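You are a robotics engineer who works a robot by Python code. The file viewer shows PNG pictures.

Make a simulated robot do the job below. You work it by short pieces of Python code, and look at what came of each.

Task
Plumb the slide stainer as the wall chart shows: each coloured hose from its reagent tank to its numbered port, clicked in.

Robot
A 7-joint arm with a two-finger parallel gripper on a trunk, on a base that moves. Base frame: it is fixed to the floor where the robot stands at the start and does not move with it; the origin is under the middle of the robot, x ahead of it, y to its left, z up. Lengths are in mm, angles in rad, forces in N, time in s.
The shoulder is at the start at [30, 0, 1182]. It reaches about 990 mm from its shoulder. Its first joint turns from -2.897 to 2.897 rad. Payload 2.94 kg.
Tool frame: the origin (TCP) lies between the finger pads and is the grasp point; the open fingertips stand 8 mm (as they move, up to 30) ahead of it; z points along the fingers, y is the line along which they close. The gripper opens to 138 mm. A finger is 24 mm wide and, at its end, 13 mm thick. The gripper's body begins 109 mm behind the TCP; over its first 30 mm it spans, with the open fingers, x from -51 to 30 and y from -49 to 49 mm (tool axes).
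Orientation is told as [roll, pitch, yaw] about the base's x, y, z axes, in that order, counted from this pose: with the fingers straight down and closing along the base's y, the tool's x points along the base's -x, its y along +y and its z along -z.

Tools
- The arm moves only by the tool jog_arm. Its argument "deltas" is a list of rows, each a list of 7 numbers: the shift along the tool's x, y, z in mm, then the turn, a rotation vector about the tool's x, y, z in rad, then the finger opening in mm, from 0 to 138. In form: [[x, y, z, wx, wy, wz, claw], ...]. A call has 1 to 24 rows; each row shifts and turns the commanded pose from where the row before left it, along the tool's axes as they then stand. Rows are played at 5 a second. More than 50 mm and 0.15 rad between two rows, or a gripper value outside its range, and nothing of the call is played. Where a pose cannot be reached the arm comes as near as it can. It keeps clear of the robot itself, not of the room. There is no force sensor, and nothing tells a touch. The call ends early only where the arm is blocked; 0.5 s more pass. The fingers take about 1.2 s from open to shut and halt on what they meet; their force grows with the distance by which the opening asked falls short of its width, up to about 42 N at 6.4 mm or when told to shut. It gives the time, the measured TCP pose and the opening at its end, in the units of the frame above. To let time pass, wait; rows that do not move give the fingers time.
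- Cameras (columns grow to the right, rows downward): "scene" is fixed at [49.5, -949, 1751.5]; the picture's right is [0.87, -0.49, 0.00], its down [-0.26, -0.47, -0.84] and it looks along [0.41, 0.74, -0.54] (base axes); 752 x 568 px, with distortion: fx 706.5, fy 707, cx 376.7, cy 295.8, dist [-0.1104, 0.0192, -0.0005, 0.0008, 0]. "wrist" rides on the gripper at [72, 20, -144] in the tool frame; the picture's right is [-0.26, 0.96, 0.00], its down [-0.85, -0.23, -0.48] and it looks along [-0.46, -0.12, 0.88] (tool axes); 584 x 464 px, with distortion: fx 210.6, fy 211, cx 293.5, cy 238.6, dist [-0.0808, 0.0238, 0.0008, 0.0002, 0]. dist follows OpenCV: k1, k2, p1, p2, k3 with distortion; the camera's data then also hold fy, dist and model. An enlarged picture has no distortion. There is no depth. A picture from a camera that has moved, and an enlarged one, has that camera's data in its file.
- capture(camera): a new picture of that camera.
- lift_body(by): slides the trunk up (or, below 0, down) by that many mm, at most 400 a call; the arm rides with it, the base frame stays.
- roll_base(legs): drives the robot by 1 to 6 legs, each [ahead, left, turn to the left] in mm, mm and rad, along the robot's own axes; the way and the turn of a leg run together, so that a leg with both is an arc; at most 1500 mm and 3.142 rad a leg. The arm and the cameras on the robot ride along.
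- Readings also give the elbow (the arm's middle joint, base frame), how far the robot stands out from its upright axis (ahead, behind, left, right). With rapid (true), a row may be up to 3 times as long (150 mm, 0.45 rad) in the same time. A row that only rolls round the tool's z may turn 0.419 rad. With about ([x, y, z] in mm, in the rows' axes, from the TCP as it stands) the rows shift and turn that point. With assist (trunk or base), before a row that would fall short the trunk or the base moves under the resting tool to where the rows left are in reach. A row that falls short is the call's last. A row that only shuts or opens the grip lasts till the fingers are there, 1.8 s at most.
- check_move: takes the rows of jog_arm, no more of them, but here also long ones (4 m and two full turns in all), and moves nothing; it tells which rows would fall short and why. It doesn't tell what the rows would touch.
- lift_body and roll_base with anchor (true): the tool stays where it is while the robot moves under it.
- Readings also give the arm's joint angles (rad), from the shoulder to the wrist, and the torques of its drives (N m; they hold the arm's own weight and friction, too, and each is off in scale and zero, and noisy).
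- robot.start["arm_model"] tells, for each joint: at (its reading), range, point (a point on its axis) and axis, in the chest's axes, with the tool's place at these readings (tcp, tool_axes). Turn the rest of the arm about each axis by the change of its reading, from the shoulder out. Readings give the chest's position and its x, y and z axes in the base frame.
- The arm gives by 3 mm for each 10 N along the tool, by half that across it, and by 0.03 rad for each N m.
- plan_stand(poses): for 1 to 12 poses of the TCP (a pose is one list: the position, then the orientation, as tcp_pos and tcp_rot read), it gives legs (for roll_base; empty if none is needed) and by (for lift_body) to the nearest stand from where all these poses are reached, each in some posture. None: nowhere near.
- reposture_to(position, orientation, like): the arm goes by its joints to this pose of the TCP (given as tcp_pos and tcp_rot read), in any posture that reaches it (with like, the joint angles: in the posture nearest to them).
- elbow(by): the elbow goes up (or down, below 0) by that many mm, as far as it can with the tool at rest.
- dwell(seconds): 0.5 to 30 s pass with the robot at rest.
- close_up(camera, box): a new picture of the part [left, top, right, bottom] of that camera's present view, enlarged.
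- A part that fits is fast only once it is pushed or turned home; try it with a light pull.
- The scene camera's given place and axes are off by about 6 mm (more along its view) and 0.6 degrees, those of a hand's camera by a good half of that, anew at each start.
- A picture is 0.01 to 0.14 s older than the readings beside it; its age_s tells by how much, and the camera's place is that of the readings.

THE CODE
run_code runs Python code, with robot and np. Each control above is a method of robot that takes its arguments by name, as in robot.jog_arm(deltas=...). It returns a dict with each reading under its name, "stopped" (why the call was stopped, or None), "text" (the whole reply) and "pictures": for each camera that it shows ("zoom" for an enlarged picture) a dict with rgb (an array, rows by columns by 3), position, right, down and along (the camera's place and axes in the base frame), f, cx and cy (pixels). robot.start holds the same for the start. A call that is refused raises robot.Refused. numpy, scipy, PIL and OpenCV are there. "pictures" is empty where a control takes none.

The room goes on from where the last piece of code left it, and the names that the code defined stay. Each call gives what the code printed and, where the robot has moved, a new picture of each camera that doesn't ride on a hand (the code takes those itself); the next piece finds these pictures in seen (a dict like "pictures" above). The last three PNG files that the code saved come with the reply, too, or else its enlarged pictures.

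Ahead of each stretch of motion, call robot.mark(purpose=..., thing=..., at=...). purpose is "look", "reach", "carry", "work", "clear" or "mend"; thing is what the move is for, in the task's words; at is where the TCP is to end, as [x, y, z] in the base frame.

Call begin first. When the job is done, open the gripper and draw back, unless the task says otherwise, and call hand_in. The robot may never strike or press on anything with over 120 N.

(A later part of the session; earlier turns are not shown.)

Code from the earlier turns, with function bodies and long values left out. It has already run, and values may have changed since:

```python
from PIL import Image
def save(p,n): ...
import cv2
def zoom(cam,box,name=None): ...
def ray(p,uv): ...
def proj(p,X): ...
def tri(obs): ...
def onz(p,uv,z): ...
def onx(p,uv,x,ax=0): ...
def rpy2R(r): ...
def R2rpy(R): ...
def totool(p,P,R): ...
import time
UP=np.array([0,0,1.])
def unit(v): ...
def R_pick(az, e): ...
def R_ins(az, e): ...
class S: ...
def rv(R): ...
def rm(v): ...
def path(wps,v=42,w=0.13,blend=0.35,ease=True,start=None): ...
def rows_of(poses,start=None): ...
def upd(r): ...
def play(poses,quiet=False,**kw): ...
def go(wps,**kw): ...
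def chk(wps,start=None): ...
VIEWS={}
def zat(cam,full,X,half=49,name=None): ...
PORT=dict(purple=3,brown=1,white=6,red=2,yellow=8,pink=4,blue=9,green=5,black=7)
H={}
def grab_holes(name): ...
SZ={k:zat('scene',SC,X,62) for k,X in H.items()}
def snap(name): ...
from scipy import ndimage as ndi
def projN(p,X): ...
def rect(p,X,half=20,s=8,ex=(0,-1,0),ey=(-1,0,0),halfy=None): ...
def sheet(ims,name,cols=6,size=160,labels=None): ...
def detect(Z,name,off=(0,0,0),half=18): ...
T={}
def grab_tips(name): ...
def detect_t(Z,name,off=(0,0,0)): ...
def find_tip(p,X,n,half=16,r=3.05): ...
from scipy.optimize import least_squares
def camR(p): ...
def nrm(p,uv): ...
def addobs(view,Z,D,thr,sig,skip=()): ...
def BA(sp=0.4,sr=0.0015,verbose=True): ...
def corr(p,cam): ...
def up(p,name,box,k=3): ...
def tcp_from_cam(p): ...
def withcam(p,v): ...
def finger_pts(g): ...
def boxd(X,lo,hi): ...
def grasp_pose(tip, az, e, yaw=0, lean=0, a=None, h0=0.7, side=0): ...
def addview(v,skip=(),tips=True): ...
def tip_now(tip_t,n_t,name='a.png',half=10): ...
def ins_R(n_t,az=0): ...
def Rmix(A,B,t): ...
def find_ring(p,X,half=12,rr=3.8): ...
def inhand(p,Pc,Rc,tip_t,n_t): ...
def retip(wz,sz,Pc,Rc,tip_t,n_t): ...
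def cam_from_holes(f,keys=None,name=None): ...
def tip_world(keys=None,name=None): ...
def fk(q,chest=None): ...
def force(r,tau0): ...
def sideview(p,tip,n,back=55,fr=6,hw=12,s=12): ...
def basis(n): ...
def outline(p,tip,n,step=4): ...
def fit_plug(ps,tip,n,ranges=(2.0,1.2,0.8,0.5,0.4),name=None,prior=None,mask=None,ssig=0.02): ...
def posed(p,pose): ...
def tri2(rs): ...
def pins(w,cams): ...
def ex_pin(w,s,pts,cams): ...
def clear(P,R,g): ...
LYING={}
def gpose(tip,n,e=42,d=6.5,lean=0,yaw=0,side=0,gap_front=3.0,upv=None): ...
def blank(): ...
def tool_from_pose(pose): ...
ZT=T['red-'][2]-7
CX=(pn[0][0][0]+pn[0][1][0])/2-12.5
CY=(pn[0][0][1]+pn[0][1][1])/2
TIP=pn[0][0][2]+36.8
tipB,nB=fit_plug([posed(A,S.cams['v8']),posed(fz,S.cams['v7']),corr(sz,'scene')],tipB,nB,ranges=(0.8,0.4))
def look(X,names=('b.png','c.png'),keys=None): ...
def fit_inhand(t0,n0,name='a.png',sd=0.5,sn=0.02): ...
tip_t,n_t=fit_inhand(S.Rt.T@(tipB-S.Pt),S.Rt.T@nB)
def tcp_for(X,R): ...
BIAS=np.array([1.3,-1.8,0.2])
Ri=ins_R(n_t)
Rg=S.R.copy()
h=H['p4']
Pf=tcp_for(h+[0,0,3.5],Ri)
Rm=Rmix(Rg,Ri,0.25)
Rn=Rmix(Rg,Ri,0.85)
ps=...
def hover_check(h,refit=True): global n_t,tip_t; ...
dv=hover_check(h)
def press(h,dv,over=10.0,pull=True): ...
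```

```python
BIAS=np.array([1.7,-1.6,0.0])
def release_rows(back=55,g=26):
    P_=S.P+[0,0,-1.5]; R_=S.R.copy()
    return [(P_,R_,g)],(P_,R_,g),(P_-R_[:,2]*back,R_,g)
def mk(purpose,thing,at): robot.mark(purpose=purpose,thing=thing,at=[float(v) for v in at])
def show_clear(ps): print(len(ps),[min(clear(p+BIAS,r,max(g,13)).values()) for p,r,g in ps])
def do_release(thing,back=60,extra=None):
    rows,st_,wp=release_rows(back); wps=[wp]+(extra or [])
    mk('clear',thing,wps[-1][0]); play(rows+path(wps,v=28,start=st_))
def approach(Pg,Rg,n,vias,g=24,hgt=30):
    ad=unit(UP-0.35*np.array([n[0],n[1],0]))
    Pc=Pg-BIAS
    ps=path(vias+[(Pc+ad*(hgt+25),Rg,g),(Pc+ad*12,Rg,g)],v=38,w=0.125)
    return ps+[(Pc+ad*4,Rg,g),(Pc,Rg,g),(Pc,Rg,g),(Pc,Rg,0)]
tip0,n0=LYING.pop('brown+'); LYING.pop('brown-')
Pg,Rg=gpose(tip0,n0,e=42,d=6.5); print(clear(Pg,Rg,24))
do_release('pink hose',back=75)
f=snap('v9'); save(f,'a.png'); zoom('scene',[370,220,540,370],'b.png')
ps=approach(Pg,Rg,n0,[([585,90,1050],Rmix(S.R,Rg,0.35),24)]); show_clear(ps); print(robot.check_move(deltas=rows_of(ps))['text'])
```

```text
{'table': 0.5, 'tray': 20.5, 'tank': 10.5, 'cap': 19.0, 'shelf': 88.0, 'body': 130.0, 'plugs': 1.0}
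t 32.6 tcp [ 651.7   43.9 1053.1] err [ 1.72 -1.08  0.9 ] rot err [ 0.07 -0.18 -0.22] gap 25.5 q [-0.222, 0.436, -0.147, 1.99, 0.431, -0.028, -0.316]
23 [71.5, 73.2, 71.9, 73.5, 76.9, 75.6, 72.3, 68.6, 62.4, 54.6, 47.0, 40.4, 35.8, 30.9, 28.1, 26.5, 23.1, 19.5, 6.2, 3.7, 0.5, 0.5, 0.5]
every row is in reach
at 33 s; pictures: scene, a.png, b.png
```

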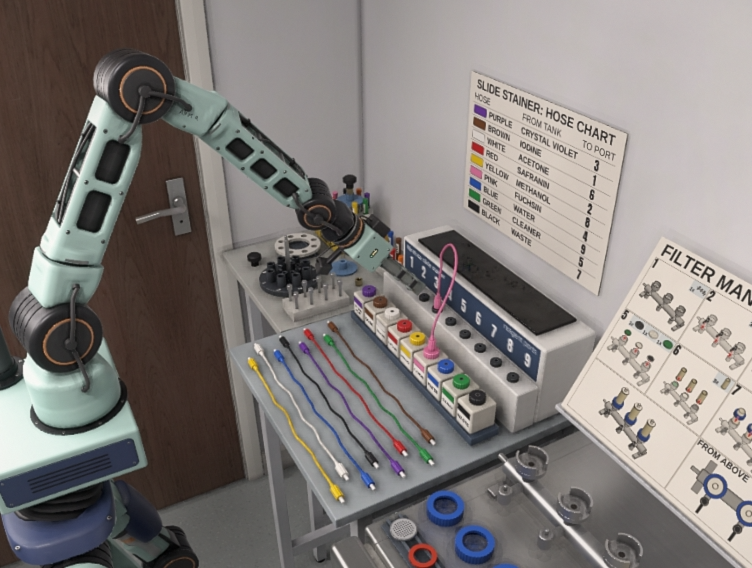

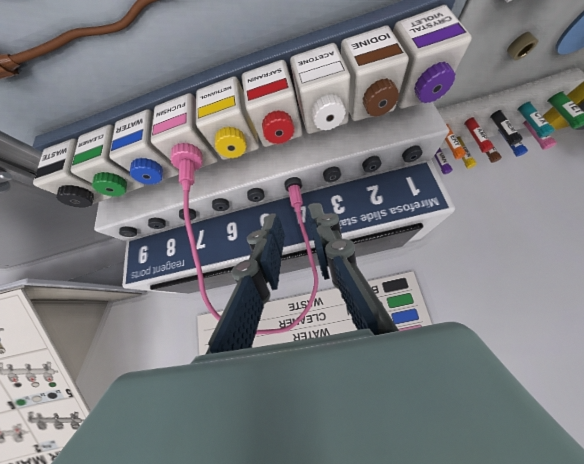

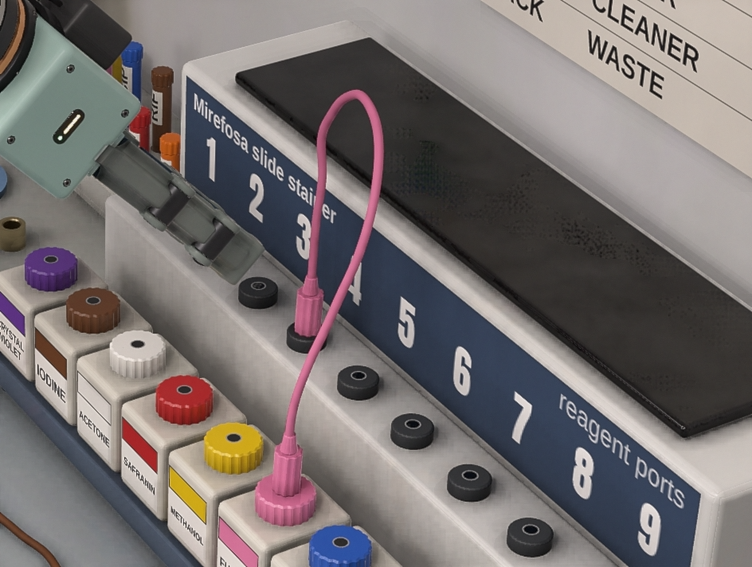

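```python
def finger_pts(g):
    h=g/2; P=[]; k1=TIP-36.8; k2=TIP-76.6
    for sg in(1,-1):
        prof=[(h,TIP),(h+4,TIP),(h+8,TIP),(h+11.5,TIP-1.5),(h+13,TIP-5),(h+13,15),(h+13,5),(h,15),(h,0),(h,-20),(h,-38),(h+18,-22),(h+18,-34)]
        for x in(-12,-6,0,6,12): P+=[(x,sg*y,z) for y,z in prof]
        for (yc,zc,r,wx) in((h+13.5,k1,8,12.5),(h+14.5,k2,9.5,13)):
            for t in np.arange(12)*np.pi/6:
                P+=[(x,sg*(yc+r*np.cos(t)),zc+r*np.sin(t)) for x in(-wx,0,wx)]
        for t in np.linspace(0.2,1,5): P+=[(x,sg*((h+15)*(1-t)+36*t+8),k2+(-109-k2)*t) for x in(-12,12)]
        for z in(-109,-125,-140,-165): P+=[(x,sg*49,z) for x in(-30,0,30)]+[(-51,sg*20,z)]
    return np.array(P,float)+[CX,CY,0]
def cmask(rgb,c):
    hsv=cv2.cvtColor(rgb,cv2.COLOR_RGB2HSV).astype(int); h,s,v=hsv[...,0]*2,hsv[...,1],hsv[...,2]
    return dict(pink=(h>315)&(h<350)&(s>70)&(s<200)&(v>60),red=((h>350)|(h<8))&(s>150)&(v>50),brown=(h>12)&(h<35)&(s>100)&(v<170)&(v>30),yellow=(h>40)&(h<60)&(s>140)&(v>60),
      green=(h>110)&(h<160)&(s>110)&(v>35),blue=(h>210)&(h<235)&(s>160)&(v>60),purple=(h>260)&(h<295)&(s>100)&(v>40),black=(v<55)&(s<70),white=(v>185)&(s<30))[c]
from scipy.interpolate import CubicSpline
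ARCH={}
def trace(c,ps,a,na,b,nb,init=None,L=345,name=None):
    N=24; t=np.linspace(0,1,N)[:,None]
    if init is None:
        best=None
        for k in np.arange(20,300,5):
            X=(1-t)**3*a+3*(1-t)**2*t*(a+na*k)+3*(1-t)*t**2*(b+nb*k)+t**3*b; l=np.linalg.norm(np.diff(X,axis=0),axis=1).sum()
            if best is None or abs(l-L)<best[0]: best=(abs(l-L),X)
        init=best[1]
    DT=[]
    for p in ps:
        m=cmask(p['rgb'],c); th=2.3*p['f']/np.linalg.norm(a-p['position']); big=ndi.binary_opening(m,iterations=int(th*2+2)) if c in('black','white') else np.zeros_like(m)
        DT.append(ndi.gaussian_filter(ndi.distance_transform_edt(~(m&~ndi.binary_dilation(big,iterations=2))),1))
    X=init.copy()
    for cs in(30,12,5):
        def res(x):
            Y=np.vstack([a,x.reshape(-1,3),b]); r=[]; d=np.diff(Y,axis=0); l=np.linalg.norm(d,axis=1); u=d/l[:,None]
            r.append((l-l.mean())/1.0); r.append([(l.sum()-L)/10]); r.append(np.diff(np.vstack([na,u,-nb]),axis=0).ravel()*12*(cs/12)**.5)
            for p,D in zip(ps,DT):
                uv=projN(p,Y); z=(Y-p['position'])@p['along']; ins=(uv[:,0]>0)&(uv[:,1]>0)&(uv[:,0]<D.shape[1]-1)&(uv[:,1]<D.shape[0]-1)
                e=ndi.map_coordinates(D,[uv[:,1],uv[:,0]],order=1,mode='nearest')*z/p['f']*ins
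                r.append(np.sqrt(np.log1p((e/cs)**2))*cs/3)
            return np.concatenate(r)
        X[1:-1]=least_squares(res,X[1:-1].ravel(),max_nfev=40,diff_step=1e-4).x.reshape(-1,3)
    if name:
        vis=[]
        for p in ps:
            im=p['rgb'].copy()
            for q in projN(p,X): cv2.circle(im,(int(q[0]),int(q[1])),2,(0,255,0),-1)
            vis.append(cv2.resize(im,(int(im.shape[1]*440/im.shape[0]),440)))
        Image.fromarray(np.hstack(vis)).save(name)
    ARCH[c]=X; print(c,'len',round(np.linalg.norm(np.diff(X,axis=0),axis=1).sum()),np.round(X[::3]).astype(int).tolist()); return X
def trace_arch(c,ps,name=None,init=None): return trace(c,ps,H[c]+UP*34,UP,H['p%d'%PORT[c]]+UP*34,UP,name=name,init=init)
sv=corr(zoom('scene',[340,200,580,420]),'scene')
X=trace_arch('pink',[sv,corr(f,'wrist')],'a.png')
```

```text
pink len 335 [[649, -52, 981], [655, -54, 1025], [662, -50, 1068], [675, -34, 1106], [699, -3, 1123], [722, 30, 1109], [730, 47, 1070], [727, 46, 1027]]
at 33 s; pictures: a.png
```

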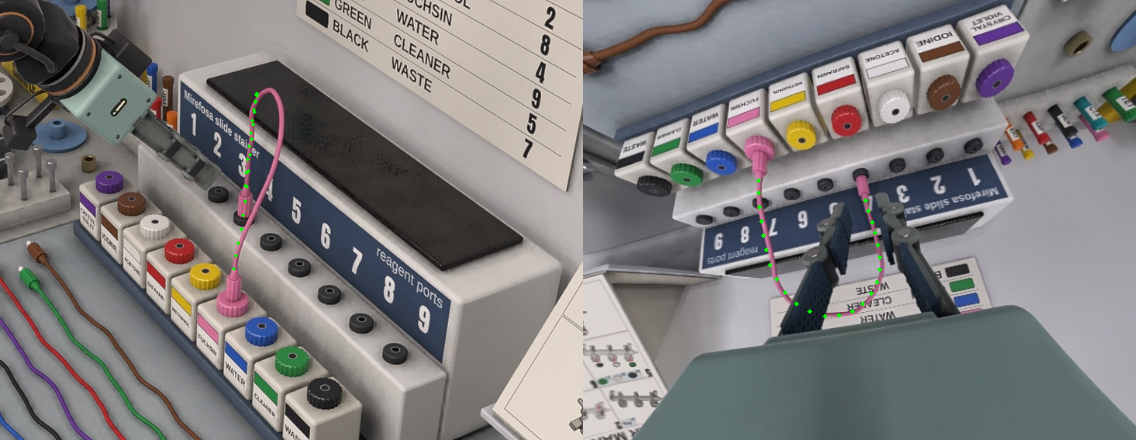

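```python
def hose_px(p,c,ref):
    m=cmask(p['rgb'],c); th=2.3*p['f']/max(120,(ref-p['position'])@p['along']); k=int(th*3.6)|1; k=max(k,5)
    big=cv2.morphologyEx(cv2.morphologyEx(m.astype(np.uint8),cv2.MORPH_CLOSE,np.ones((3,3))),cv2.MORPH_OPEN,cv2.getStructuringElement(cv2.MORPH_ELLIPSE,(k,k)))>0
    m=m&~ndi.binary_dilation(big,iterations=k//2+1); lab,N=ndi.label(m,np.ones((3,3)))
    if N: sz=ndi.sum(m,lab,range(1,N+1)); m=np.r_[False,sz>max(12,th*th*10)][lab]
    ys,xs=np.nonzero(m); Q=np.c_[xs,ys].astype(float)
    if len(Q)==0: return Q
    key=np.floor(Q/7).astype(int); _,inv=np.unique(key,axis=0,return_inverse=True); inv=inv.ravel()
    return np.c_[np.bincount(inv,Q[:,0]),np.bincount(inv,Q[:,1])]/np.bincount(inv)[:,None]
def trace(c,ps,a,na,b,nb,init=None,L=350,name=None):
    N=20; t=np.linspace(0,1,N)[:,None]; inits=[]
    if init is None:
        for lean in([0,0,0],[40,-25,0],[40,25,0],[-40,0,0]):
            best=None
            for k in np.arange(20,300,5):
                X=(1-t)**3*a+3*(1-t)**2*t*(a+na*k)+3*(1-t)*t**2*(b+nb*k)+t**3*b+np.sin(np.pi*t)**2*np.array(lean); l=np.linalg.norm(np.diff(X,axis=0),axis=1).sum()
                if best is None or abs(l-L)<best[0]: best=(abs(l-L),X)
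            inits.append(best[1])
    else: inits=[init]
    QS=[hose_px(p,c,(a+b)/2) for p in ps]; out=[]
    for X in inits:
        X=X.copy()
        for cs in(25,8,3):
            def res(x):
                Y=np.vstack([a,x.reshape(-1,3),b]); r=[]; d=np.diff(Y,axis=0); l=np.linalg.norm(d,axis=1); u=d/l[:,None]
                r.append((l-l.mean())/1.0); r.append([(l.sum()-L)/5]); r.append(np.diff(np.vstack([na,u,-nb]),axis=0).ravel()*10*(cs/8)**.5)
                for p,Q in zip(ps,QS):
                    if not len(Q): continue
                    uv=projN(p,Y); z=(Y-p['position'])@p['along']; e=np.diff(uv,axis=0); w=Q[:,None]-uv[None,:-1]
                    s=np.clip((w*e).sum(2)/((e*e).sum(1)+1e-9),0,1); D=np.linalg.norm(w-s[...,None]*e,axis=2)*np.maximum(z[:-1],60)/p['f']
                    r.append(np.sqrt(np.log1p((D.min(1)/cs)**2)+1e-6)*cs/3)
                return np.concatenate(r)
            so=least_squares(res,X[1:-1].ravel(),max_nfev=25); X[1:-1]=so.x.reshape(-1,3)
        out.append((so.cost,X))
    X=min(out,key=lambda o:o[0])[1]
    if name:
        vis=[]
        for p in ps:
            im=p['rgb'].copy()
            for q in projN(p,X): cv2.circle(im,(int(q[0]),int(q[1])),2,(0,255,0),-1)
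            vis.append(cv2.resize(im,(int(im.shape[1]*440/im.shape[0]),440)))
        Image.fromarray(np.hstack(vis)).save(name)
    ARCH[c]=X; print(c,'len',round(np.linalg.norm(np.diff(X,axis=0),axis=1).sum()),np.round(X[::2]).astype(int).tolist()); return X
t_=time.time(); X=trace_arch('pink',[sv,corr(f,'wrist')],'a.png'); print(time.time()-t_)
Pg,Rg=gpose(tip0,n0,e=44,d=6.5,side=-1.0); print(clear(Pg,Rg,24))
ps=approach(Pg,Rg,n0,[([580,80,1060],Rmix(S.R,Rg,0.3),24)]); show_clear(ps)
def hose_clear(ps):
    out=[]
    for p,r,g in ps:
        X=p+BIAS+np.vstack([finger_pts(max(g,13)),[[72,20,-144],[90,20,-144],[72,35,-144],[72,5,-144],[50,10,-150]],[(45*np.cos(t),45*np.sin(t),z) for t in np.arange(8)*np.pi/4 for z in(-190,-230,-270,-310)]])@r.T
        d={c:np.linalg.norm(X[:,None]-CubicSpline(np.arange(len(A)),A)(np.linspace(0,len(A)-1,60))[None],axis=2).min() for c,A in ARCH.items()}
        c=min(d,key=d.get); out.append('%s%d'%(c[:2],d[c]))
    print(' '.join(out))
hose_clear(ps)
```

```text
pink len 347 [[649, -52, 981], [656, -54, 1017], [670, -56, 1051], [684, -57, 1085], [702, -42, 1112], [719, -12, 1124], [728, 22, 1116], [729, 44, 1088], [729, 47, 1052], [726, 44, 1016]]
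5.495256423950195
{'table': 0.5, 'tray': 21.1, 'tank': 11.4, 'cap': 18.0, 'shelf': 87.0, 'body': 129.0, 'plugs': 2.0}
23 [73.0, 76.0, 77.6, 82.9, 85.8, 83.0, 78.9, 73.7, 66.0, 57.4, 49.6, 42.7, 37.7, 32.2, 28.8, 29.1, 23.7, 19.3, 6.6, 4.3, 0.5, 0.5, 0.5]
pi57 pi71 pi86 pi101 pi113 pi121 pi128 pi134 pi129 pi125 pi121 pi115 pi111 pi107 pi106 pi101 pi91 pi81 pi76 pi74 pi74 pi74 pi74
at 33 s; pictures: a.png
```

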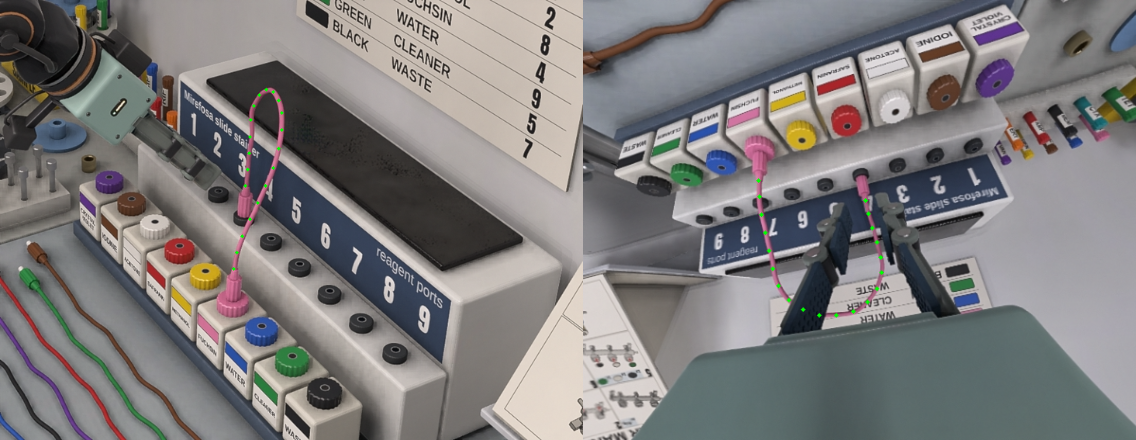

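```python
def after_grip(tip0,n0,flat=True):
    global tip_t,n_t
    A,B=look(tip0-20*n0)
    tip_t,n_t=fit_inhand(S.Rt.T@(tip0-S.Pt),S.Rt.T@n0)
    dl=tip_t-[-12+CX,CY,TIP]; e=np.arctan2(n_t[0],n_t[2]); a=dl@n_t-11
    print('a %.1f depth %.1f front gap %.1f'%(a,dl[0]*n_t[2]-dl[2]*n_t[0],a-24*np.sin(e)),'gap',S.last['finger_gap'])
    return A,B
mk('reach','brown hose',Pg); play(ps); A,B=after_grip(tip0,n0)
```

```text
t 38.1 tcp [567.2 195.2 889.3] err [2.55 0.18 1.5 ] rot err [ 0.12  0.2  -0.09] gap 12.5 q [-0.202, 1.007, -0.288, 1.587, 1.299, 1.115, 0.658]
holes used ['purple', 'brown'] corr [-0.36  0.33 -0.12  0.18 -0.07 -0.26] rms 0.01
true-cmd [ 1.99 -1.04  1.06] [ 0.14  0.22 -0.11]
plug tip [12.59  0.76 45.59] n [0.7  0.01 0.71] az 0.8 el 45.4 pts [93] med 0.13 scale/dil [ 0.34 -0.02]
in hand: shift [-0.2   0.13 -0.07] e 43.9 -> 44.6
a 18.9 depth 4.9 front gap 2.1 gap 12.5
at 38 s; pictures: scene, b.png, c.png, a.png
```

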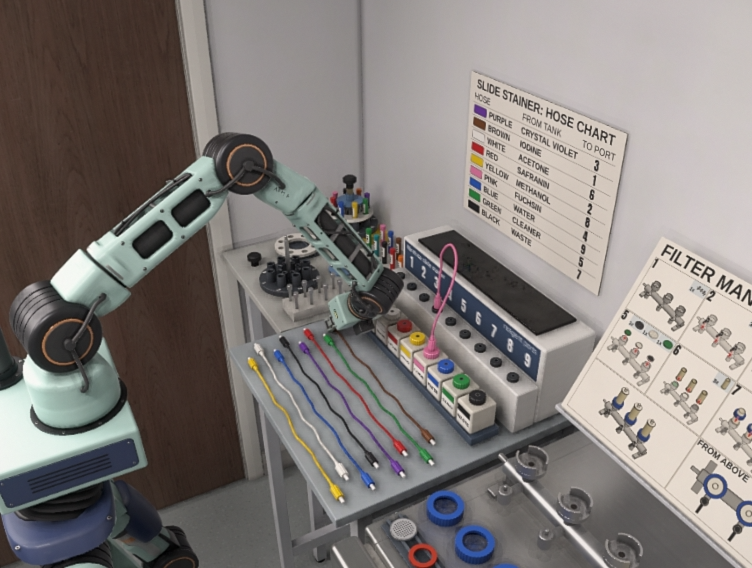

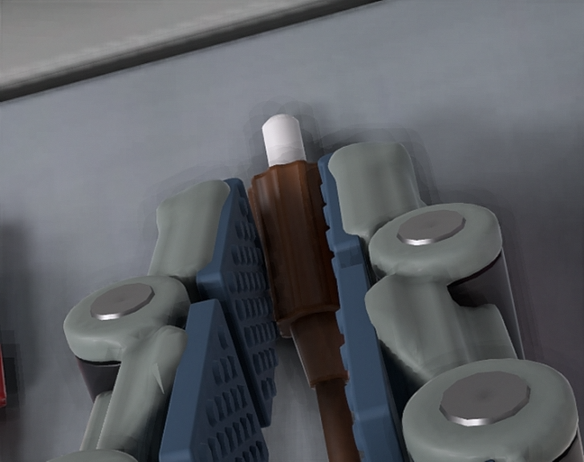

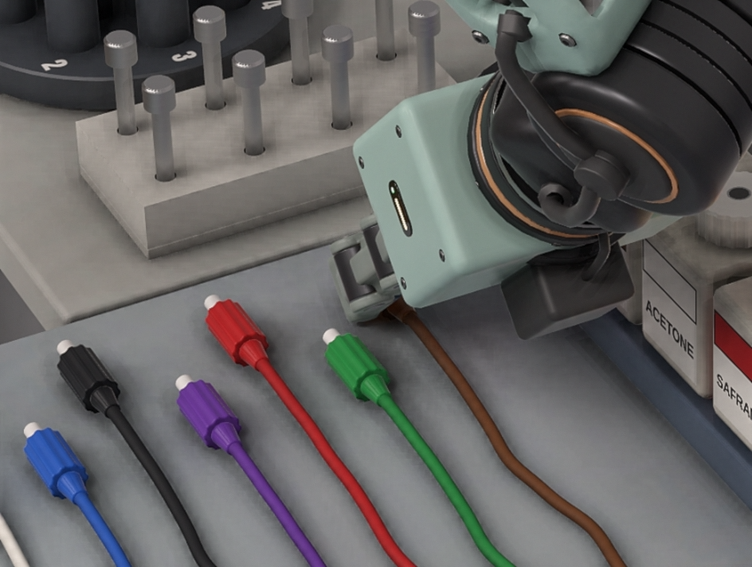

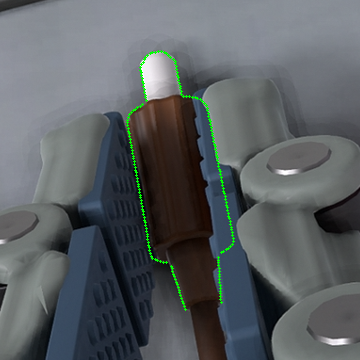

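```python
def carry(h,vias,az=0,lift=None,hov=3.5,v=32):
    """vias: list of (tip position, fraction of the turn)"""
    Ri=ins_R(n_t,az); Rg=S.R.copy(); Pf=tcp_for(h+[0,0,hov],Ri)
    wps=[(S.P+(np.array([0,0,45.]) if lift is None else lift),Rg)]
    for X,t in vias: Rm=Rmix(Rg,Ri,t); wps.append((tcp_for(X,Rm),Rm))
    ps=path(wps+[(Pf+[-2,0,22],Ri),(Pf+[0,0,4],Ri)],v=v,w=0.125)+[(Pf,Ri,0)]
    show_clear(ps); hose_clear(ps); S.at=tcp_for(h+[0,0,-11],Ri)
    if len(ps)<=24: 
        tx=robot.check_move(deltas=rows_of(ps))['text']
    else: tx=robot.check_move(deltas=rows_of(ps[1::2]))['text']
    print(tx); assert tx.startswith('every row'), tx
    return ps
h=H['brown']
ps=carry(h,[([562,225,960],0.35),([590,185,995],0.85)])
mk('carry','brown hose',S.at); play(ps); dv=hover_check(h)
```

```text
21 [14.1, 29.8, 32.3, 37.2, 39.1, 43.3, 48.4, 52.7, 56.0, 59.2, 62.0, 65.3, 69.0, 72.7, 74.6, 74.9, 69.3, 52.3, 35.9, 20.9, 16.9]
pi79 pi94 pi111 pi117 pi125 pi138 pi148 pi154 pi161 pi169 pi178 pi187 pi189 pi184 pi178 pi171 pi159 pi136 pi113 pi111 pi111
every row is in reach
t 42.7 tcp [626.  148.2 991.7] err [ 1.21 -0.54 -0.58] rot err [ 0.22  0.01 -0.09] gap 12.6 q [-0.754, 0.623, -0.482, 2.033, 0.271, -0.185, 0.175]
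plug tip [12.48  0.85 45.56] n [0.71 0.02 0.71] az 1.2 el 45.0 pts [89] med 0.07 scale/dil [ 0.26 -0.03]
in hand: shift [-0.11  0.21 -0.03] e 44.6 -> 45.0
holes used ['purple', 'brown', 'white', 'red', 'yellow', 'blue', 'green', 'p1', 'p5'] corr [ 1.2  -0.37  0.3  -0.79 -1.03  1.05] rms 0.03
true-cmd [ 1.93 -2.23 -0.5 ] [ 0.2  -0.07 -0.26]
tip-hole [ 0.34 -0.51  3.14] axis [ -0.28   0.54 -57.3 ]
at 43 s; pictures: scene, a.png, b.png, c.png
```

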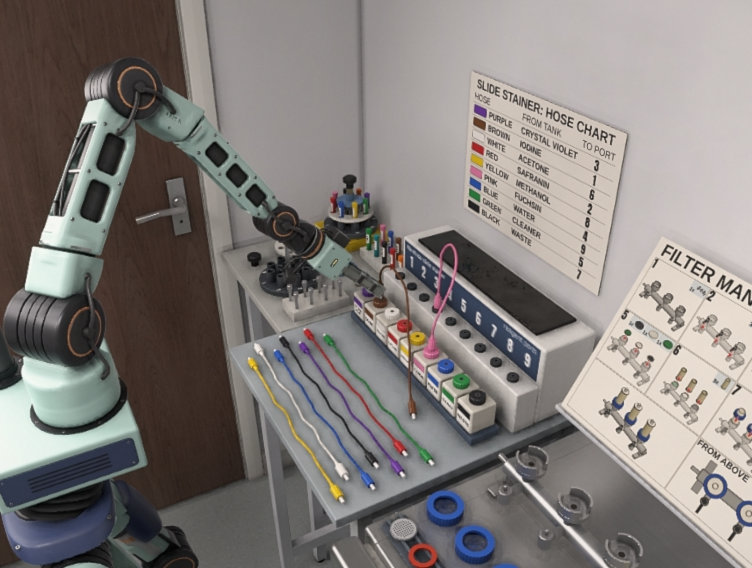

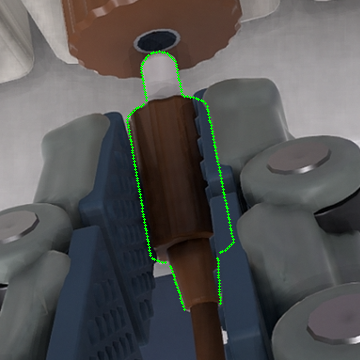

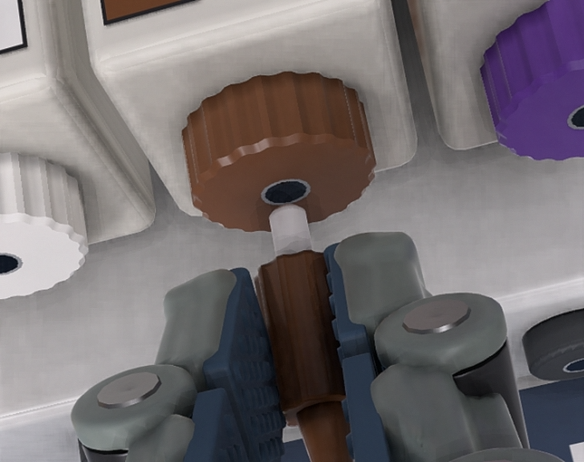

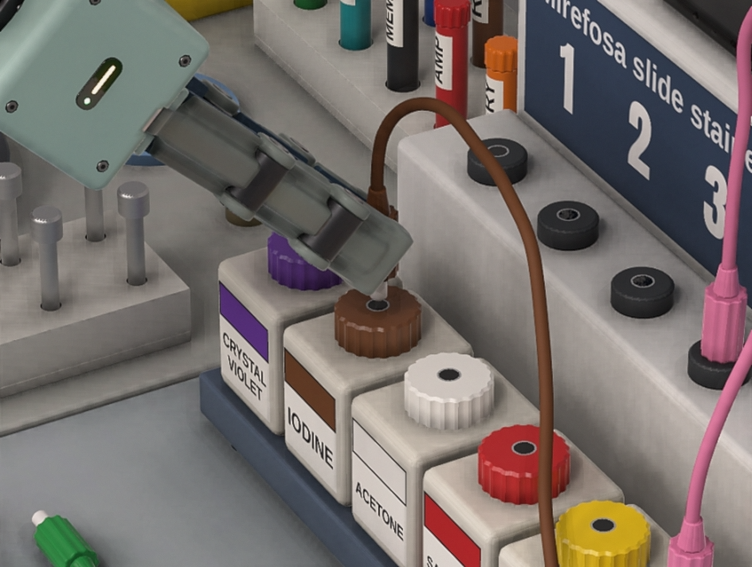

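```python
def slip():
    f=robot.capture(camera='wrist')['pictures']['wrist']; Pc,Rc=tcp_from_cam(f)
    q=totool(corr(zoom('wrist',[245,180,343,258]),'wrist'),Pc,Rc)
    d=unit(tip_t-30*n_t-q['position']); ey=unit(np.cross(d,n_t))
    def g(p,h,hy): im=rect(p,tip_t-34*n_t,h,8,n_t,ey,hy)[0].astype(np.float32); im=np.log(im.mean(2)+15); return ndi.gaussian_filter(im,1.5)-ndi.gaussian_filter(im,8)
    a=g(S.q,9,4); b=g(q,14,6); m=cv2.matchTemplate(b,a,cv2.TM_CCOEFF_NORMED); j=np.unravel_index(m.argmax(),m.shape)
    s=(j[1]-40)/8; print('slip along %.1f across %.1f (match %.2f)'%(s,(j[0]-16)/8,m.max())); return s if m.max()>0.4 else 0.
def press(h,dv,over=10.0,pull=True):
    tau0=np.array(S.last['joint torques']); Pa=S.P-[dv[0],dv[1],0]; R_=S.R.copy()
    zs=[-dv[2]+1.0,-dv[2]-2.5]+list(np.linspace(-dv[2]-2.5,-dv[2]-11.5-over,5)[1:])
    r=play([(Pa+[0,0,z],R_,0) for z in zs]); S.tau0=tau0
    A,B=look(h+[0,0,8]); X=S.Pt+S.Rt@(tip_t+n_t*slip()); print('pressed: tip-hole',X-h,'F',force(r,tau0))
    d1=X[2]-h[2]
    if d1>-10.7 or np.hypot(*(X-h)[:2])>2.5 or not pull: print('NOT pulled'); return False
    return pulltest(h,d1)
def pulltest(h,d1):
    up_=(S.Pt[2]-S.P[2])+3.5
    r=play([(S.P+[0,0,up_*t],S.R,0) for t in(0.5,1)])
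    A,B=look(h+[0,0,8]); X=S.Pt+S.Rt@(tip_t+n_t*slip()); print('pulled: tip-hole',X-h,'F',force(r,S.tau0))
    ok=abs(X[2]-h[2]-d1)<0.5; print('HOLDS' if ok else 'MOVED'); return ok
mk('work','brown hose',S.at); ok=press(h,dv)
sB=corr(zoom('scene',[350,340,474,433],'a.png'),'scene')
```

```text
t 44.7 tcp [625.8 149.5 976.3] err [1.35 0.25 8.65] rot err [ 0.42 -1.19 -0.23] gap 12.6 q [-0.737, 0.661, -0.454, 2.039, 0.271, -0.246, 0.188]
holes used ['purple', 'white', 'red', 'yellow', 'blue', 'green'] corr [-0.07 -0.45 -1.45 -0.88  0.27  0.18] rms 0.05
true-cmd [ 2.1  -2.18  9.22] [ 0.36 -1.16 -0.35]
slip along 0.0 across 0.0 (match 0.81)
pressed: tip-hole [  0.95   0.13 -11.34] F [  3.63   0.52 -16.16]
t 45.4 tcp [626.8 148.6 977.3] err [ 2.35 -0.65 -3.06] rot err [ 0.17  0.07 -0.25] gap 12.6 q [-0.735, 0.649, -0.457, 2.033, 0.267, -0.211, 0.183]
holes used ['purple', 'white', 'red', 'yellow', 'blue', 'green', 'p1', 'p5'] corr [ 0.46 -0.12 -0.1  -1.2   0.    1.9 ] rms 0.03
true-cmd [ 2.73 -2.21 -2.96] [ 0.22  0.09 -0.2 ]
slip along 0.0 across 0.0 (match 0.80)
pulled: tip-hole [  0.69   0.06 -11.32] F [-4.23 -1.19  5.77]
HOLDS
at 45 s; pictures: scene, b.png, c.png, a.png
```

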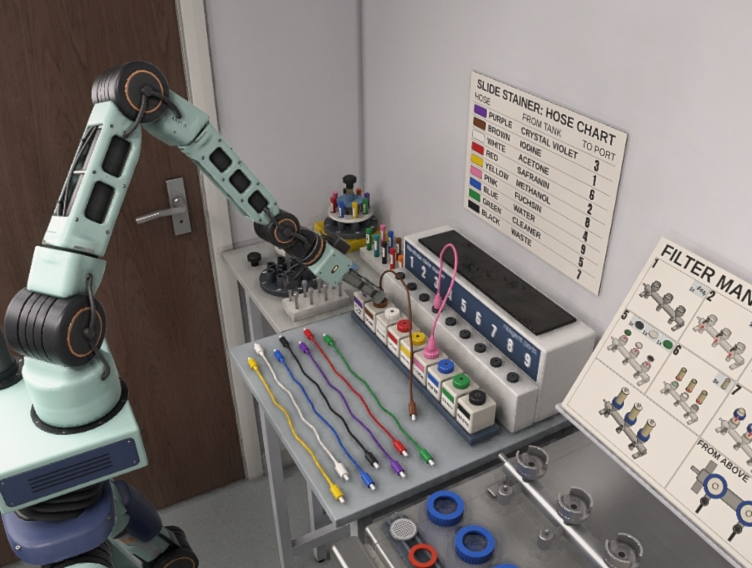

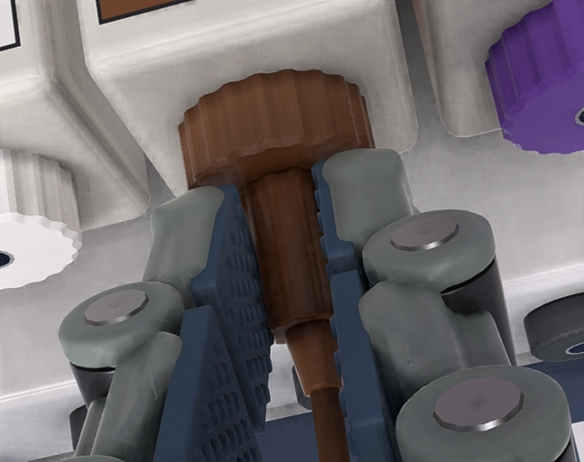

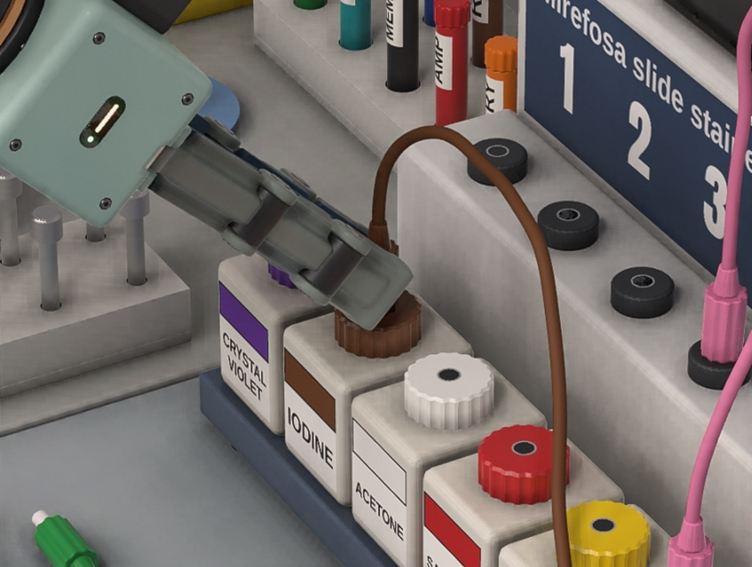

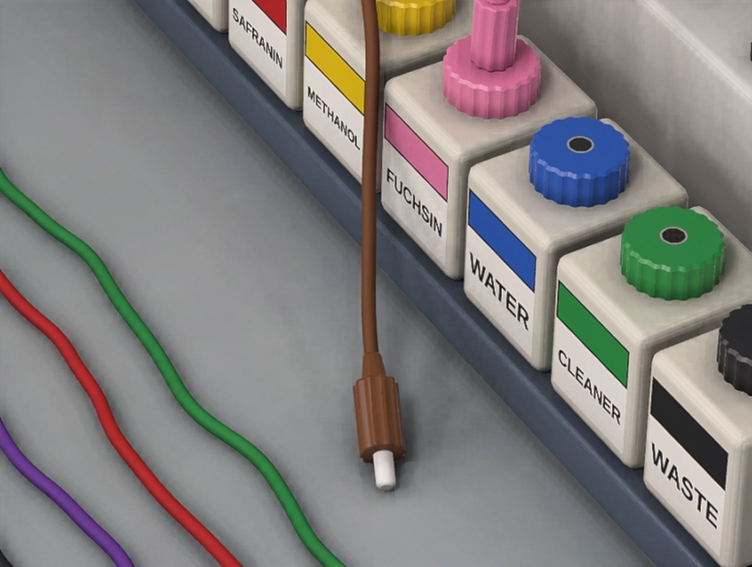

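```python
def init_from_scene(B,uv_tip,uv_cone):
    """nipple end and cone end pixels; tip assumed near the table"""
    out=None
    for el in np.arange(0,60,1.):
        e=np.radians(el); zt=ZT+max(7*np.cos(e)-11*np.sin(e),2.2); t=onz(B,uv_tip,zt); c=onz(B,uv_cone,zt+45*np.sin(e))
        err=abs(np.linalg.norm(t-c)-45); print(el,round(np.linalg.norm(t-c),1),end='; ') if el%10==0 else None
        if out is None or err<out[0]: out=(err,t,unit(t-c))
    print(out); return out[1],out[2]
t0,n0=init_from_scene(sB,(386,487),(372,354))
R_=S.R.copy(); P_=S.P.copy()
do_release('brown hose',back=55,extra=[([545,90,1050],R_,26)])
f=snap('v10'); save(f,'a.png'); pose=cam_from_holes(f)
A=posed(zat('wrist',posed(f,pose),t0-20*n0,name='b.png'),pose); sB=corr(zoom('scene',[350,340,474,433],'c.png'),'scene')
```

```text
0.0 61.0; 10.0 52.7; 20.0 46.2; 30.0 41.9; 40.0 40.3; 50.0 40.8; (np.float64(0.12674605721735333), array([ 568.78, -124.87,  861.82]), array([-0.39, -0.84, -0.37]))
t 47.1 tcp [ 546.6   89.7 1051.1] err [ 1.6 -0.3  1.1] rot err [ 0.34  0.01 -0.14] gap 25.2 q [-0.846, 0.302, -0.628, 2.332, 0.227, -0.192, 0.068]
holes used ['purple', 'white', 'red', 'yellow', 'blue', 'green', 'black', 'p1', 'p2', 'p6'] corr [ 0.51 -0.65  1.01 -1.32 -1.86  0.03] rms 0.03
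at 47 s; pictures: scene, a.png, b.png, c.png
```

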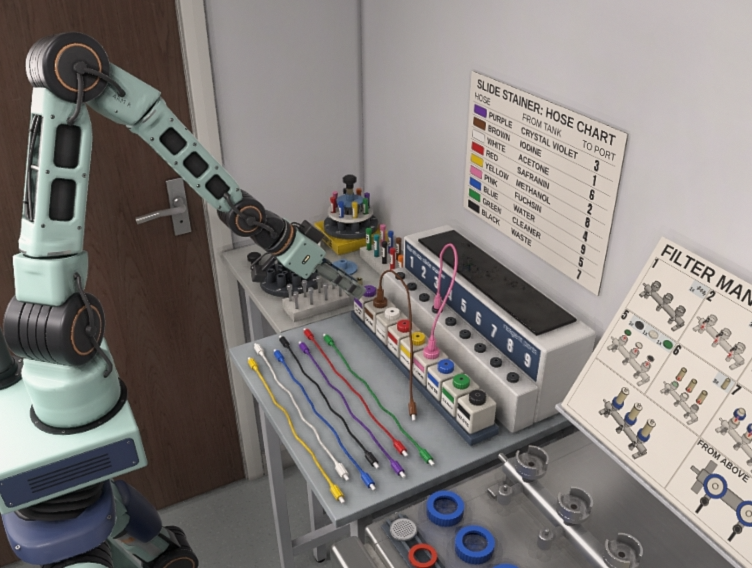

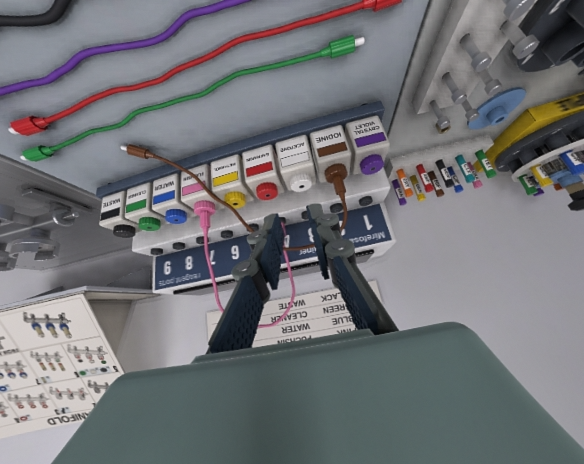

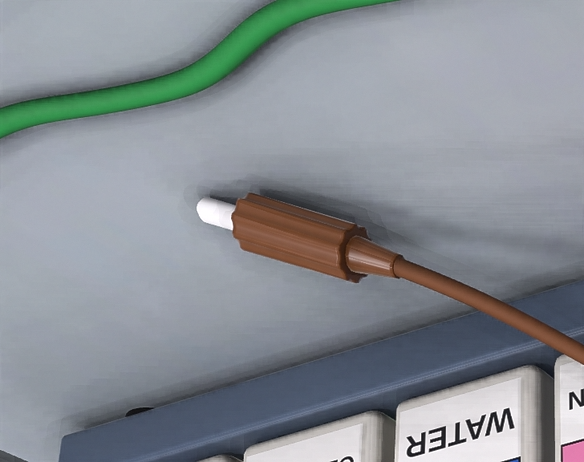

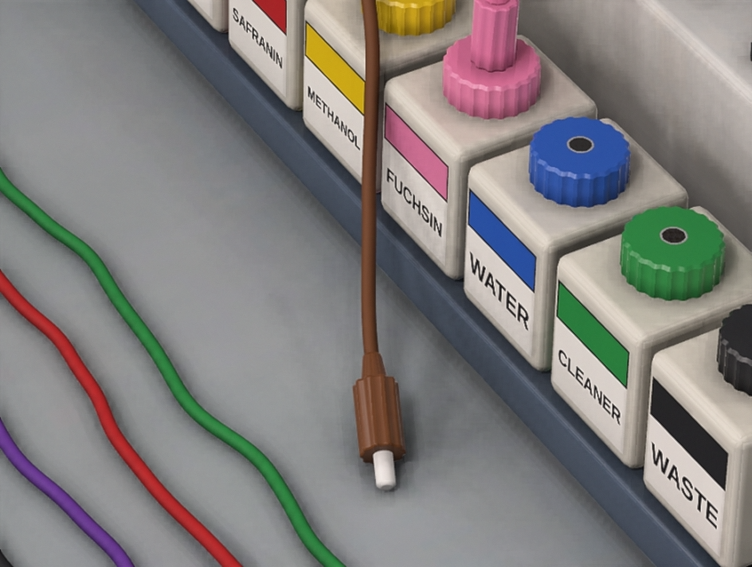

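```python
tipB,nB=fit_plug([A,sB],t0,n0,name='a.png')
SEATED={}
def seat(k): SEATED[k]=(H[k]-UP*11,-UP)
for k in('pink','p4','brown'): seat(k)
def table_hoses(cols):
    out={}
    zs=[corr(zoom('scene',b),'scene') for b in([225,310,405,446],[290,380,470,516],[300,310,480,446])]
    for c in cols:
        pts=[]
        for p in zs:
            Q=hose_px(p,c,np.array([480,0,860.])); pts+=[onz(p,q,ZT+2.3) for q in Q]
        pts=np.array(pts).reshape(-1,3); x0=T[c+'-'][0]; out[c]=pts[(abs(pts[:,0]-x0)<22)&(abs(pts[:,1])<200)]
    return out
TH=table_hoses(['green','red','purple','black','blue','white','yellow']); print({c:len(v) for c,v in TH.items()})
def clear(P,R,g):
    X=P+finger_pts(g)@R.T
    d=dict(table=X[:,2].min()-ZT,tray=boxd(X,[619.3,-236,800],[700,230,877]).min(),tank=boxd(X,[624.3,-225,800],[700,220,935]).min(),cap=boxd(X,[633.5,-219,800],[667,214,947.5]).min(),
      shelf=boxd(X,[703,-243,800],[760,230,953]).min(),body=boxd(X,[744,-245,800],[900,232,1030]).min())
    for nm,DD in(('plugs',LYING),('seated',SEATED)):
      for k,(t,n) in DD.items():
        s=(t-X)@n; rad=np.linalg.norm(t-X-s[:,None]*n,axis=1)
        for s0,s1,r in((0,11,3.1),(11,35,7),(35,45,4)):
            d[nm]=min(d.get(nm,99),np.hypot(np.maximum(rad-r,0),np.maximum(np.maximum(s0-s,s-s1),0)).min())
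    Q=[v for v in TH.values() if len(v)]; Y=X[X[:,2]<ZT+30]
    if Q and len(Y): d['hoses']=np.linalg.norm(Y[:,None]-np.vstack(Q)[None],axis=2).min()-2.3
    return {k:round(float(v),1) for k,v in d.items()}
sv=corr(zoom('scene',[320,230,560,450]),'scene')
trace('brown',[sv,posed(f,pose)],H['brown']+UP*34,UP,tipB-45*nB,-nB,name='b.png'); FREE=ARCH.pop('brown')
def scan(tip,n,es=(36,42),leans=(-20,-10,0,10,20),ds=(7.5,),yaws=(0,)):
    for e in es:
      for lean in leans:
        for d in ds:
          for yaw in yaws:
            P_,R_=gpose(tip,n,e,d,lean,yaw,gap_front=4); c=clear(P_,R_,24); print(e,lean,d,yaw,{k:v for k,v in c.items() if v<25},np.round(np.degrees(R2rpy(R_))))
scan(tipB,nB)
```

```text
plug tip [ 568.2  -125.68  862.82] n [-0.39 -0.85 -0.35] az -114.7 el -20.7 pts [156, 130] med 0.06 scale/dil [ 0.08 -0.04 -0.39  0.03]
{'green': 495, 'red': 493, 'purple': 503, 'black': 539, 'blue': 422, 'white': 337, 'yellow': 274}
brown len 350 [[650, 148, 981], [651, 137, 1016], [654, 108, 1037], [654, 72, 1036], [652, 40, 1019], [643, 17, 991], [633, -3, 962], [622, -26, 935], [609, -47, 908], [594, -73, 887]]
36 -20 7.5 0 {'table': 0.7, 'tray': 4.2, 'tank': -18.6, 'cap': -15.0, 'shelf': 18.9, 'seated': 8.7, 'hoses': 17.8} [22. 30. 84.]
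36 -10 7.5 0 {'table': 3.5, 'tray': 9.3, 'tank': -11.8, 'cap': -8.5, 'seated': 2.0, 'hoses': 16.1} [11. 33. 75.]
36 0 7.5 0 {'table': 6.6, 'tray': 13.0, 'tank': -5.4, 'cap': -0.9, 'seated': 0.0, 'hoses': 14.9} [-0. 33. 65.]
36 10 7.5 0 {'table': 3.5, 'tray': 14.5, 'tank': 0.1, 'cap': 7.5, 'seated': 8.3, 'hoses': 12.9} [-11.  33.  56.]
36 20 7.5 0 {'table': 0.7, 'tray': 16.1, 'tank': 8.8, 'cap': 16.1, 'seated': 18.7, 'hoses': 10.2} [-22.  30.  47.]
42 -20 7.5 0 {'table': 1.4, 'tray': 6.1, 'tank': -15.4, 'cap': -14.7, 'shelf': 23.0, 'seated': 13.9, 'hoses': 19.0} [21. 25. 82.]
42 -10 7.5 0 {'table': 4.2, 'tray': 10.9, 'tank': -9.6, 'cap': -7.1, 'seated': 7.4, 'hoses': 17.3} [10. 27. 74.]
42 0 7.5 0 {'table': 7.3, 'tray': 12.8, 'tank': -2.8, 'cap': 1.7, 'seated': 7.1, 'hoses': 15.1} [ 0. 27. 65.]
42 10 7.5 0 {'table': 4.2, 'tray': 14.5, 'tank': 4.8, 'cap': 11.6, 'seated': 8.4, 'hoses': 12.5} [-10.  27.  57.]
42 20 7.5 0 {'table': 1.4, 'tray': 15.8, 'tank': 13.5, 'cap': 21.1, 'seated': 20.8, 'hoses': 9.5} [-21.  25.  49.]
at 47 s; pictures: a.png, b.png
```

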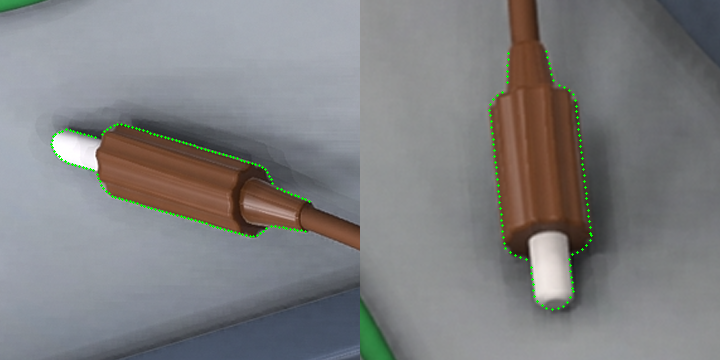

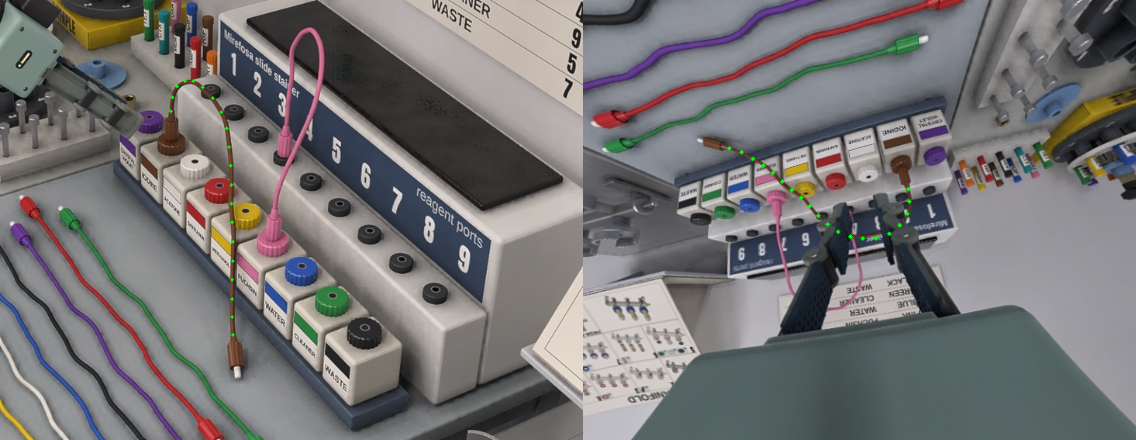

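```python
def approach(Pg,Rg,e,vias,g=24,hgt=55,mix=0.6):
    er=np.radians(e); u=Rg[:,0]*np.cos(er)-Rg[:,2]*np.sin(er); ad=unit(u*(1-mix)-Rg[:,2]*mix)
    Pc=Pg-BIAS
    ps=path(vias+[(Pc+ad*hgt,Rg,g),(Pc+ad*13,Rg,g)],v=38,w=0.125)
    ps+=[(Pc+ad*4,Rg,g),(Pc,Rg,g),(Pc,Rg,g),(Pc,Rg,0)]
    show_clear(ps); hose_clear(ps)
    tx=robot.check_move(deltas=rows_of(ps if len(ps)<=24 else ps[1::2]))['text']; print(tx); assert tx.startswith('every row'), tx
    return ps
Pg,Rg=gpose(tipB,nB,42,6.8,19,0,gap_front=4); print(clear(Pg,Rg,24))
ARCH['free']=FREE
ps=approach(Pg,Rg,42,[([535,-30,1010],Rmix(S.R,Rg,0.6),24)]); ARCH.pop('free')
mk('reach','brown hose',Pg); play(ps); A,B=after_grip(tipB,nB)
```

```text
{'table': 2.2, 'tray': 16.0, 'tank': 13.1, 'cap': 20.5, 'shelf': 79.8, 'body': 110.6, 'plugs': 64.8, 'seated': 19.9, 'hoses': 10.1}
18 [99.0, 99.0, 96.8, 93.6, 90.1, 86.6, 80.9, 75.6, 66.9, 55.1, 44.1, 34.5, 19.9, 14.5, 6.0, 2.2, 2.2, 3.9]
fr80 fr79 fr78 fr77 fr77 fr78 fr78 fr76 fr72 fr64 fr56 fr45 fr23 fr14 fr13 fr12 fr12 fr8
every row is in reach
t 51.4 tcp [576.  -91.  896.7] err [ 0.9  -0.29 -0.01] rot err [-0.13  0.   -0.07] gap 12.3 q [-0.391, 0.946, -0.433, 1.569, -0.286, 0.763, -0.613]
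holes used ['blue', 'green', 'black', 'p8', 'p9'] corr [ 0.16  0.19 -0.73  0.69  1.34 -0.21] rms 0.01
true-cmd [ 1.22 -2.06  0.51] [-0.12  0.06 -0.12]
plug tip [13.04  0.22 46.49] n [ 0.67 -0.01  0.74] az -0.6 el 47.8 pts [91] med 0.06 scale/dil [-0.19 -0.04]
in hand: shift [ 0.07 -0.41 -0.03] e 41.8 -> 42.2
a 19.7 depth 5.9 front gap 3.5 gap 12.3
at 51 s; pictures: scene, b.png, c.png, a.png
```

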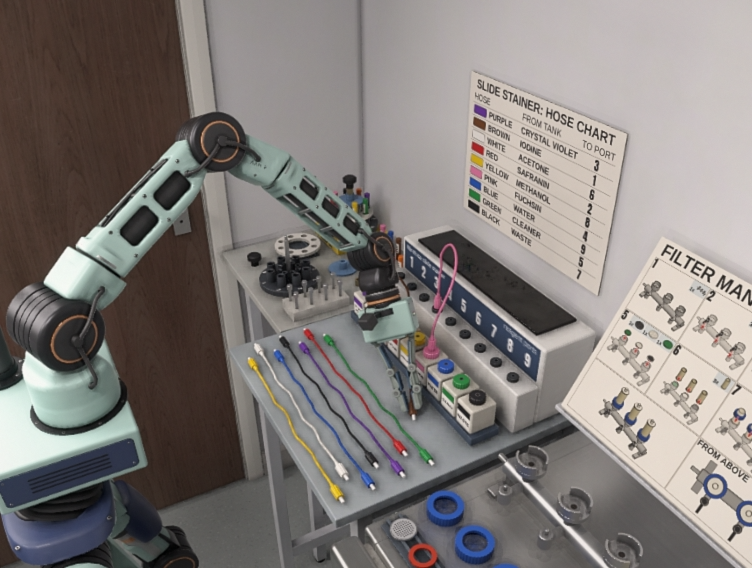

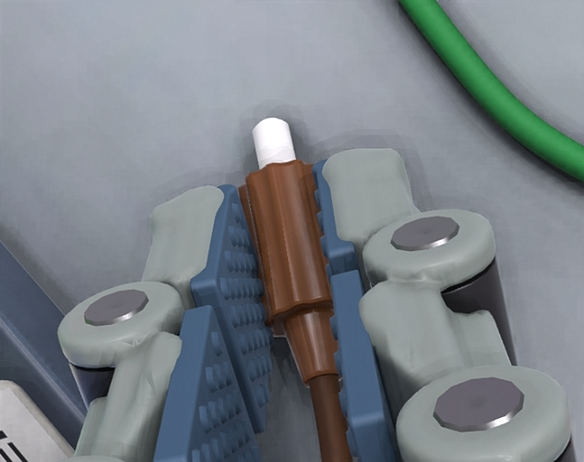

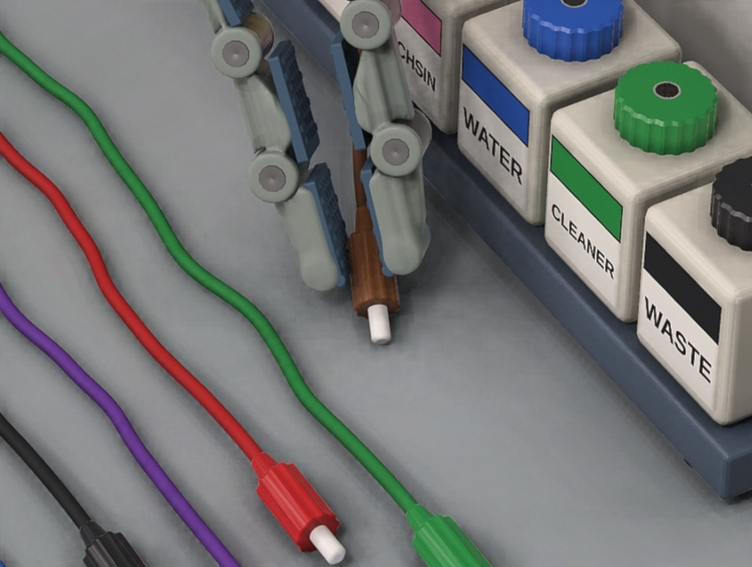

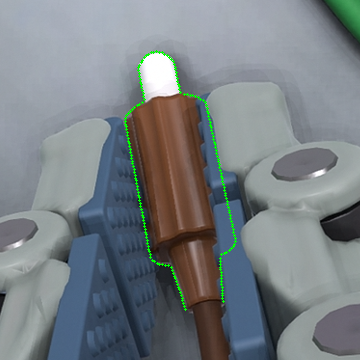

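```python
v2=withcam(VIEWS['v2']['full'],'v2'); s9=corr(SZ['p9'],'scene')
print(tri([(v2,(138,183)),(s9,(520,308))]),tri([(v2,(57,143)),(s9,(548,118))]),H['p9'])
h=H['p1']
for az in(0,20,30,40):
    Ri=ins_R(n_t,az); print(az,clear(tcp_for(h+[0,0,-11],Ri)+BIAS,Ri,13),clear(tcp_for(h+[0,0,-11],Ri)+BIAS,Ri,24)['body'])
```

```text
(array([ 751.36, -235.73,  957.33]), [0.1, 0.1]) (array([ 751.69, -235.24, 1026.57]), [0.2, 0.2]) [ 722.41 -205.5   963.54]
0 {'table': 107.5, 'tray': 90.9, 'tank': 34.6, 'cap': 47.4, 'shelf': 14.0, 'body': 13.1, 'plugs': 99.0, 'seated': 40.0} 13.1
20 {'table': 107.5, 'tray': 90.6, 'tank': 33.3, 'cap': 43.3, 'shelf': 14.0, 'body': 8.3, 'plugs': 99.0, 'seated': 42.7} 6.5
30 {'table': 107.5, 'tray': 90.5, 'tank': 33.0, 'cap': 42.0, 'shelf': 14.0, 'body': 5.9, 'plugs': 99.0, 'seated': 44.7} 3.1
40 {'table': 107.5, 'tray': 90.4, 'tank': 32.8, 'cap': 40.9, 'shelf': 14.0, 'body': 3.8, 'plugs': 99.0, 'seated': 43.8} 0.3
at 51 s; pictures: none, as the robot has not moved
```

```python
def clear(P,R,g,_c=clear):
    d=_c(P,R,g); X=P+finger_pts(g)@R.T; d['body']=round(float(boxd(X,[751,-245,800],[900,232,1036]).min()),1); return d
ps=carry(h,[([565,-60,965],0.25),([595,55,1010],0.6),([690,130,1012],0.95)],az=35,lift=-S.R[:,2]*45)
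tips=[p+BIAS+r@tip_t for p,r,g in ps]; print([np.round(t).astype(int).tolist() for t in tips])
```

```text
16 [17.1, 21.6, 29.7, 45.6, 53.9, 66.3, 76.7, 83.7, 75.5, 61.5, 48.8, 41.5, 27.0, 14.1, 11.8, 11.8]
pi29 pi42 pi48 pi53 pi57 pi69 pi86 pi102 pi92 pi78 pi67 pi69 pi79 pi80 pi76 pi76
every row is in reach
[[569, -117, 876], [569, -101, 901], [567, -85, 926], [566, -68, 951], [570, -44, 969], [577, -13, 982], [585, 18, 995], [598, 48, 1005], [618, 73, 1009], [644, 94, 1010], [671, 116, 1010], [694, 141, 1007], [709, 168, 999], [723, 193, 986], [725, 194, 971], [725, 194, 967]]
at 51 s; pictures: scene
```

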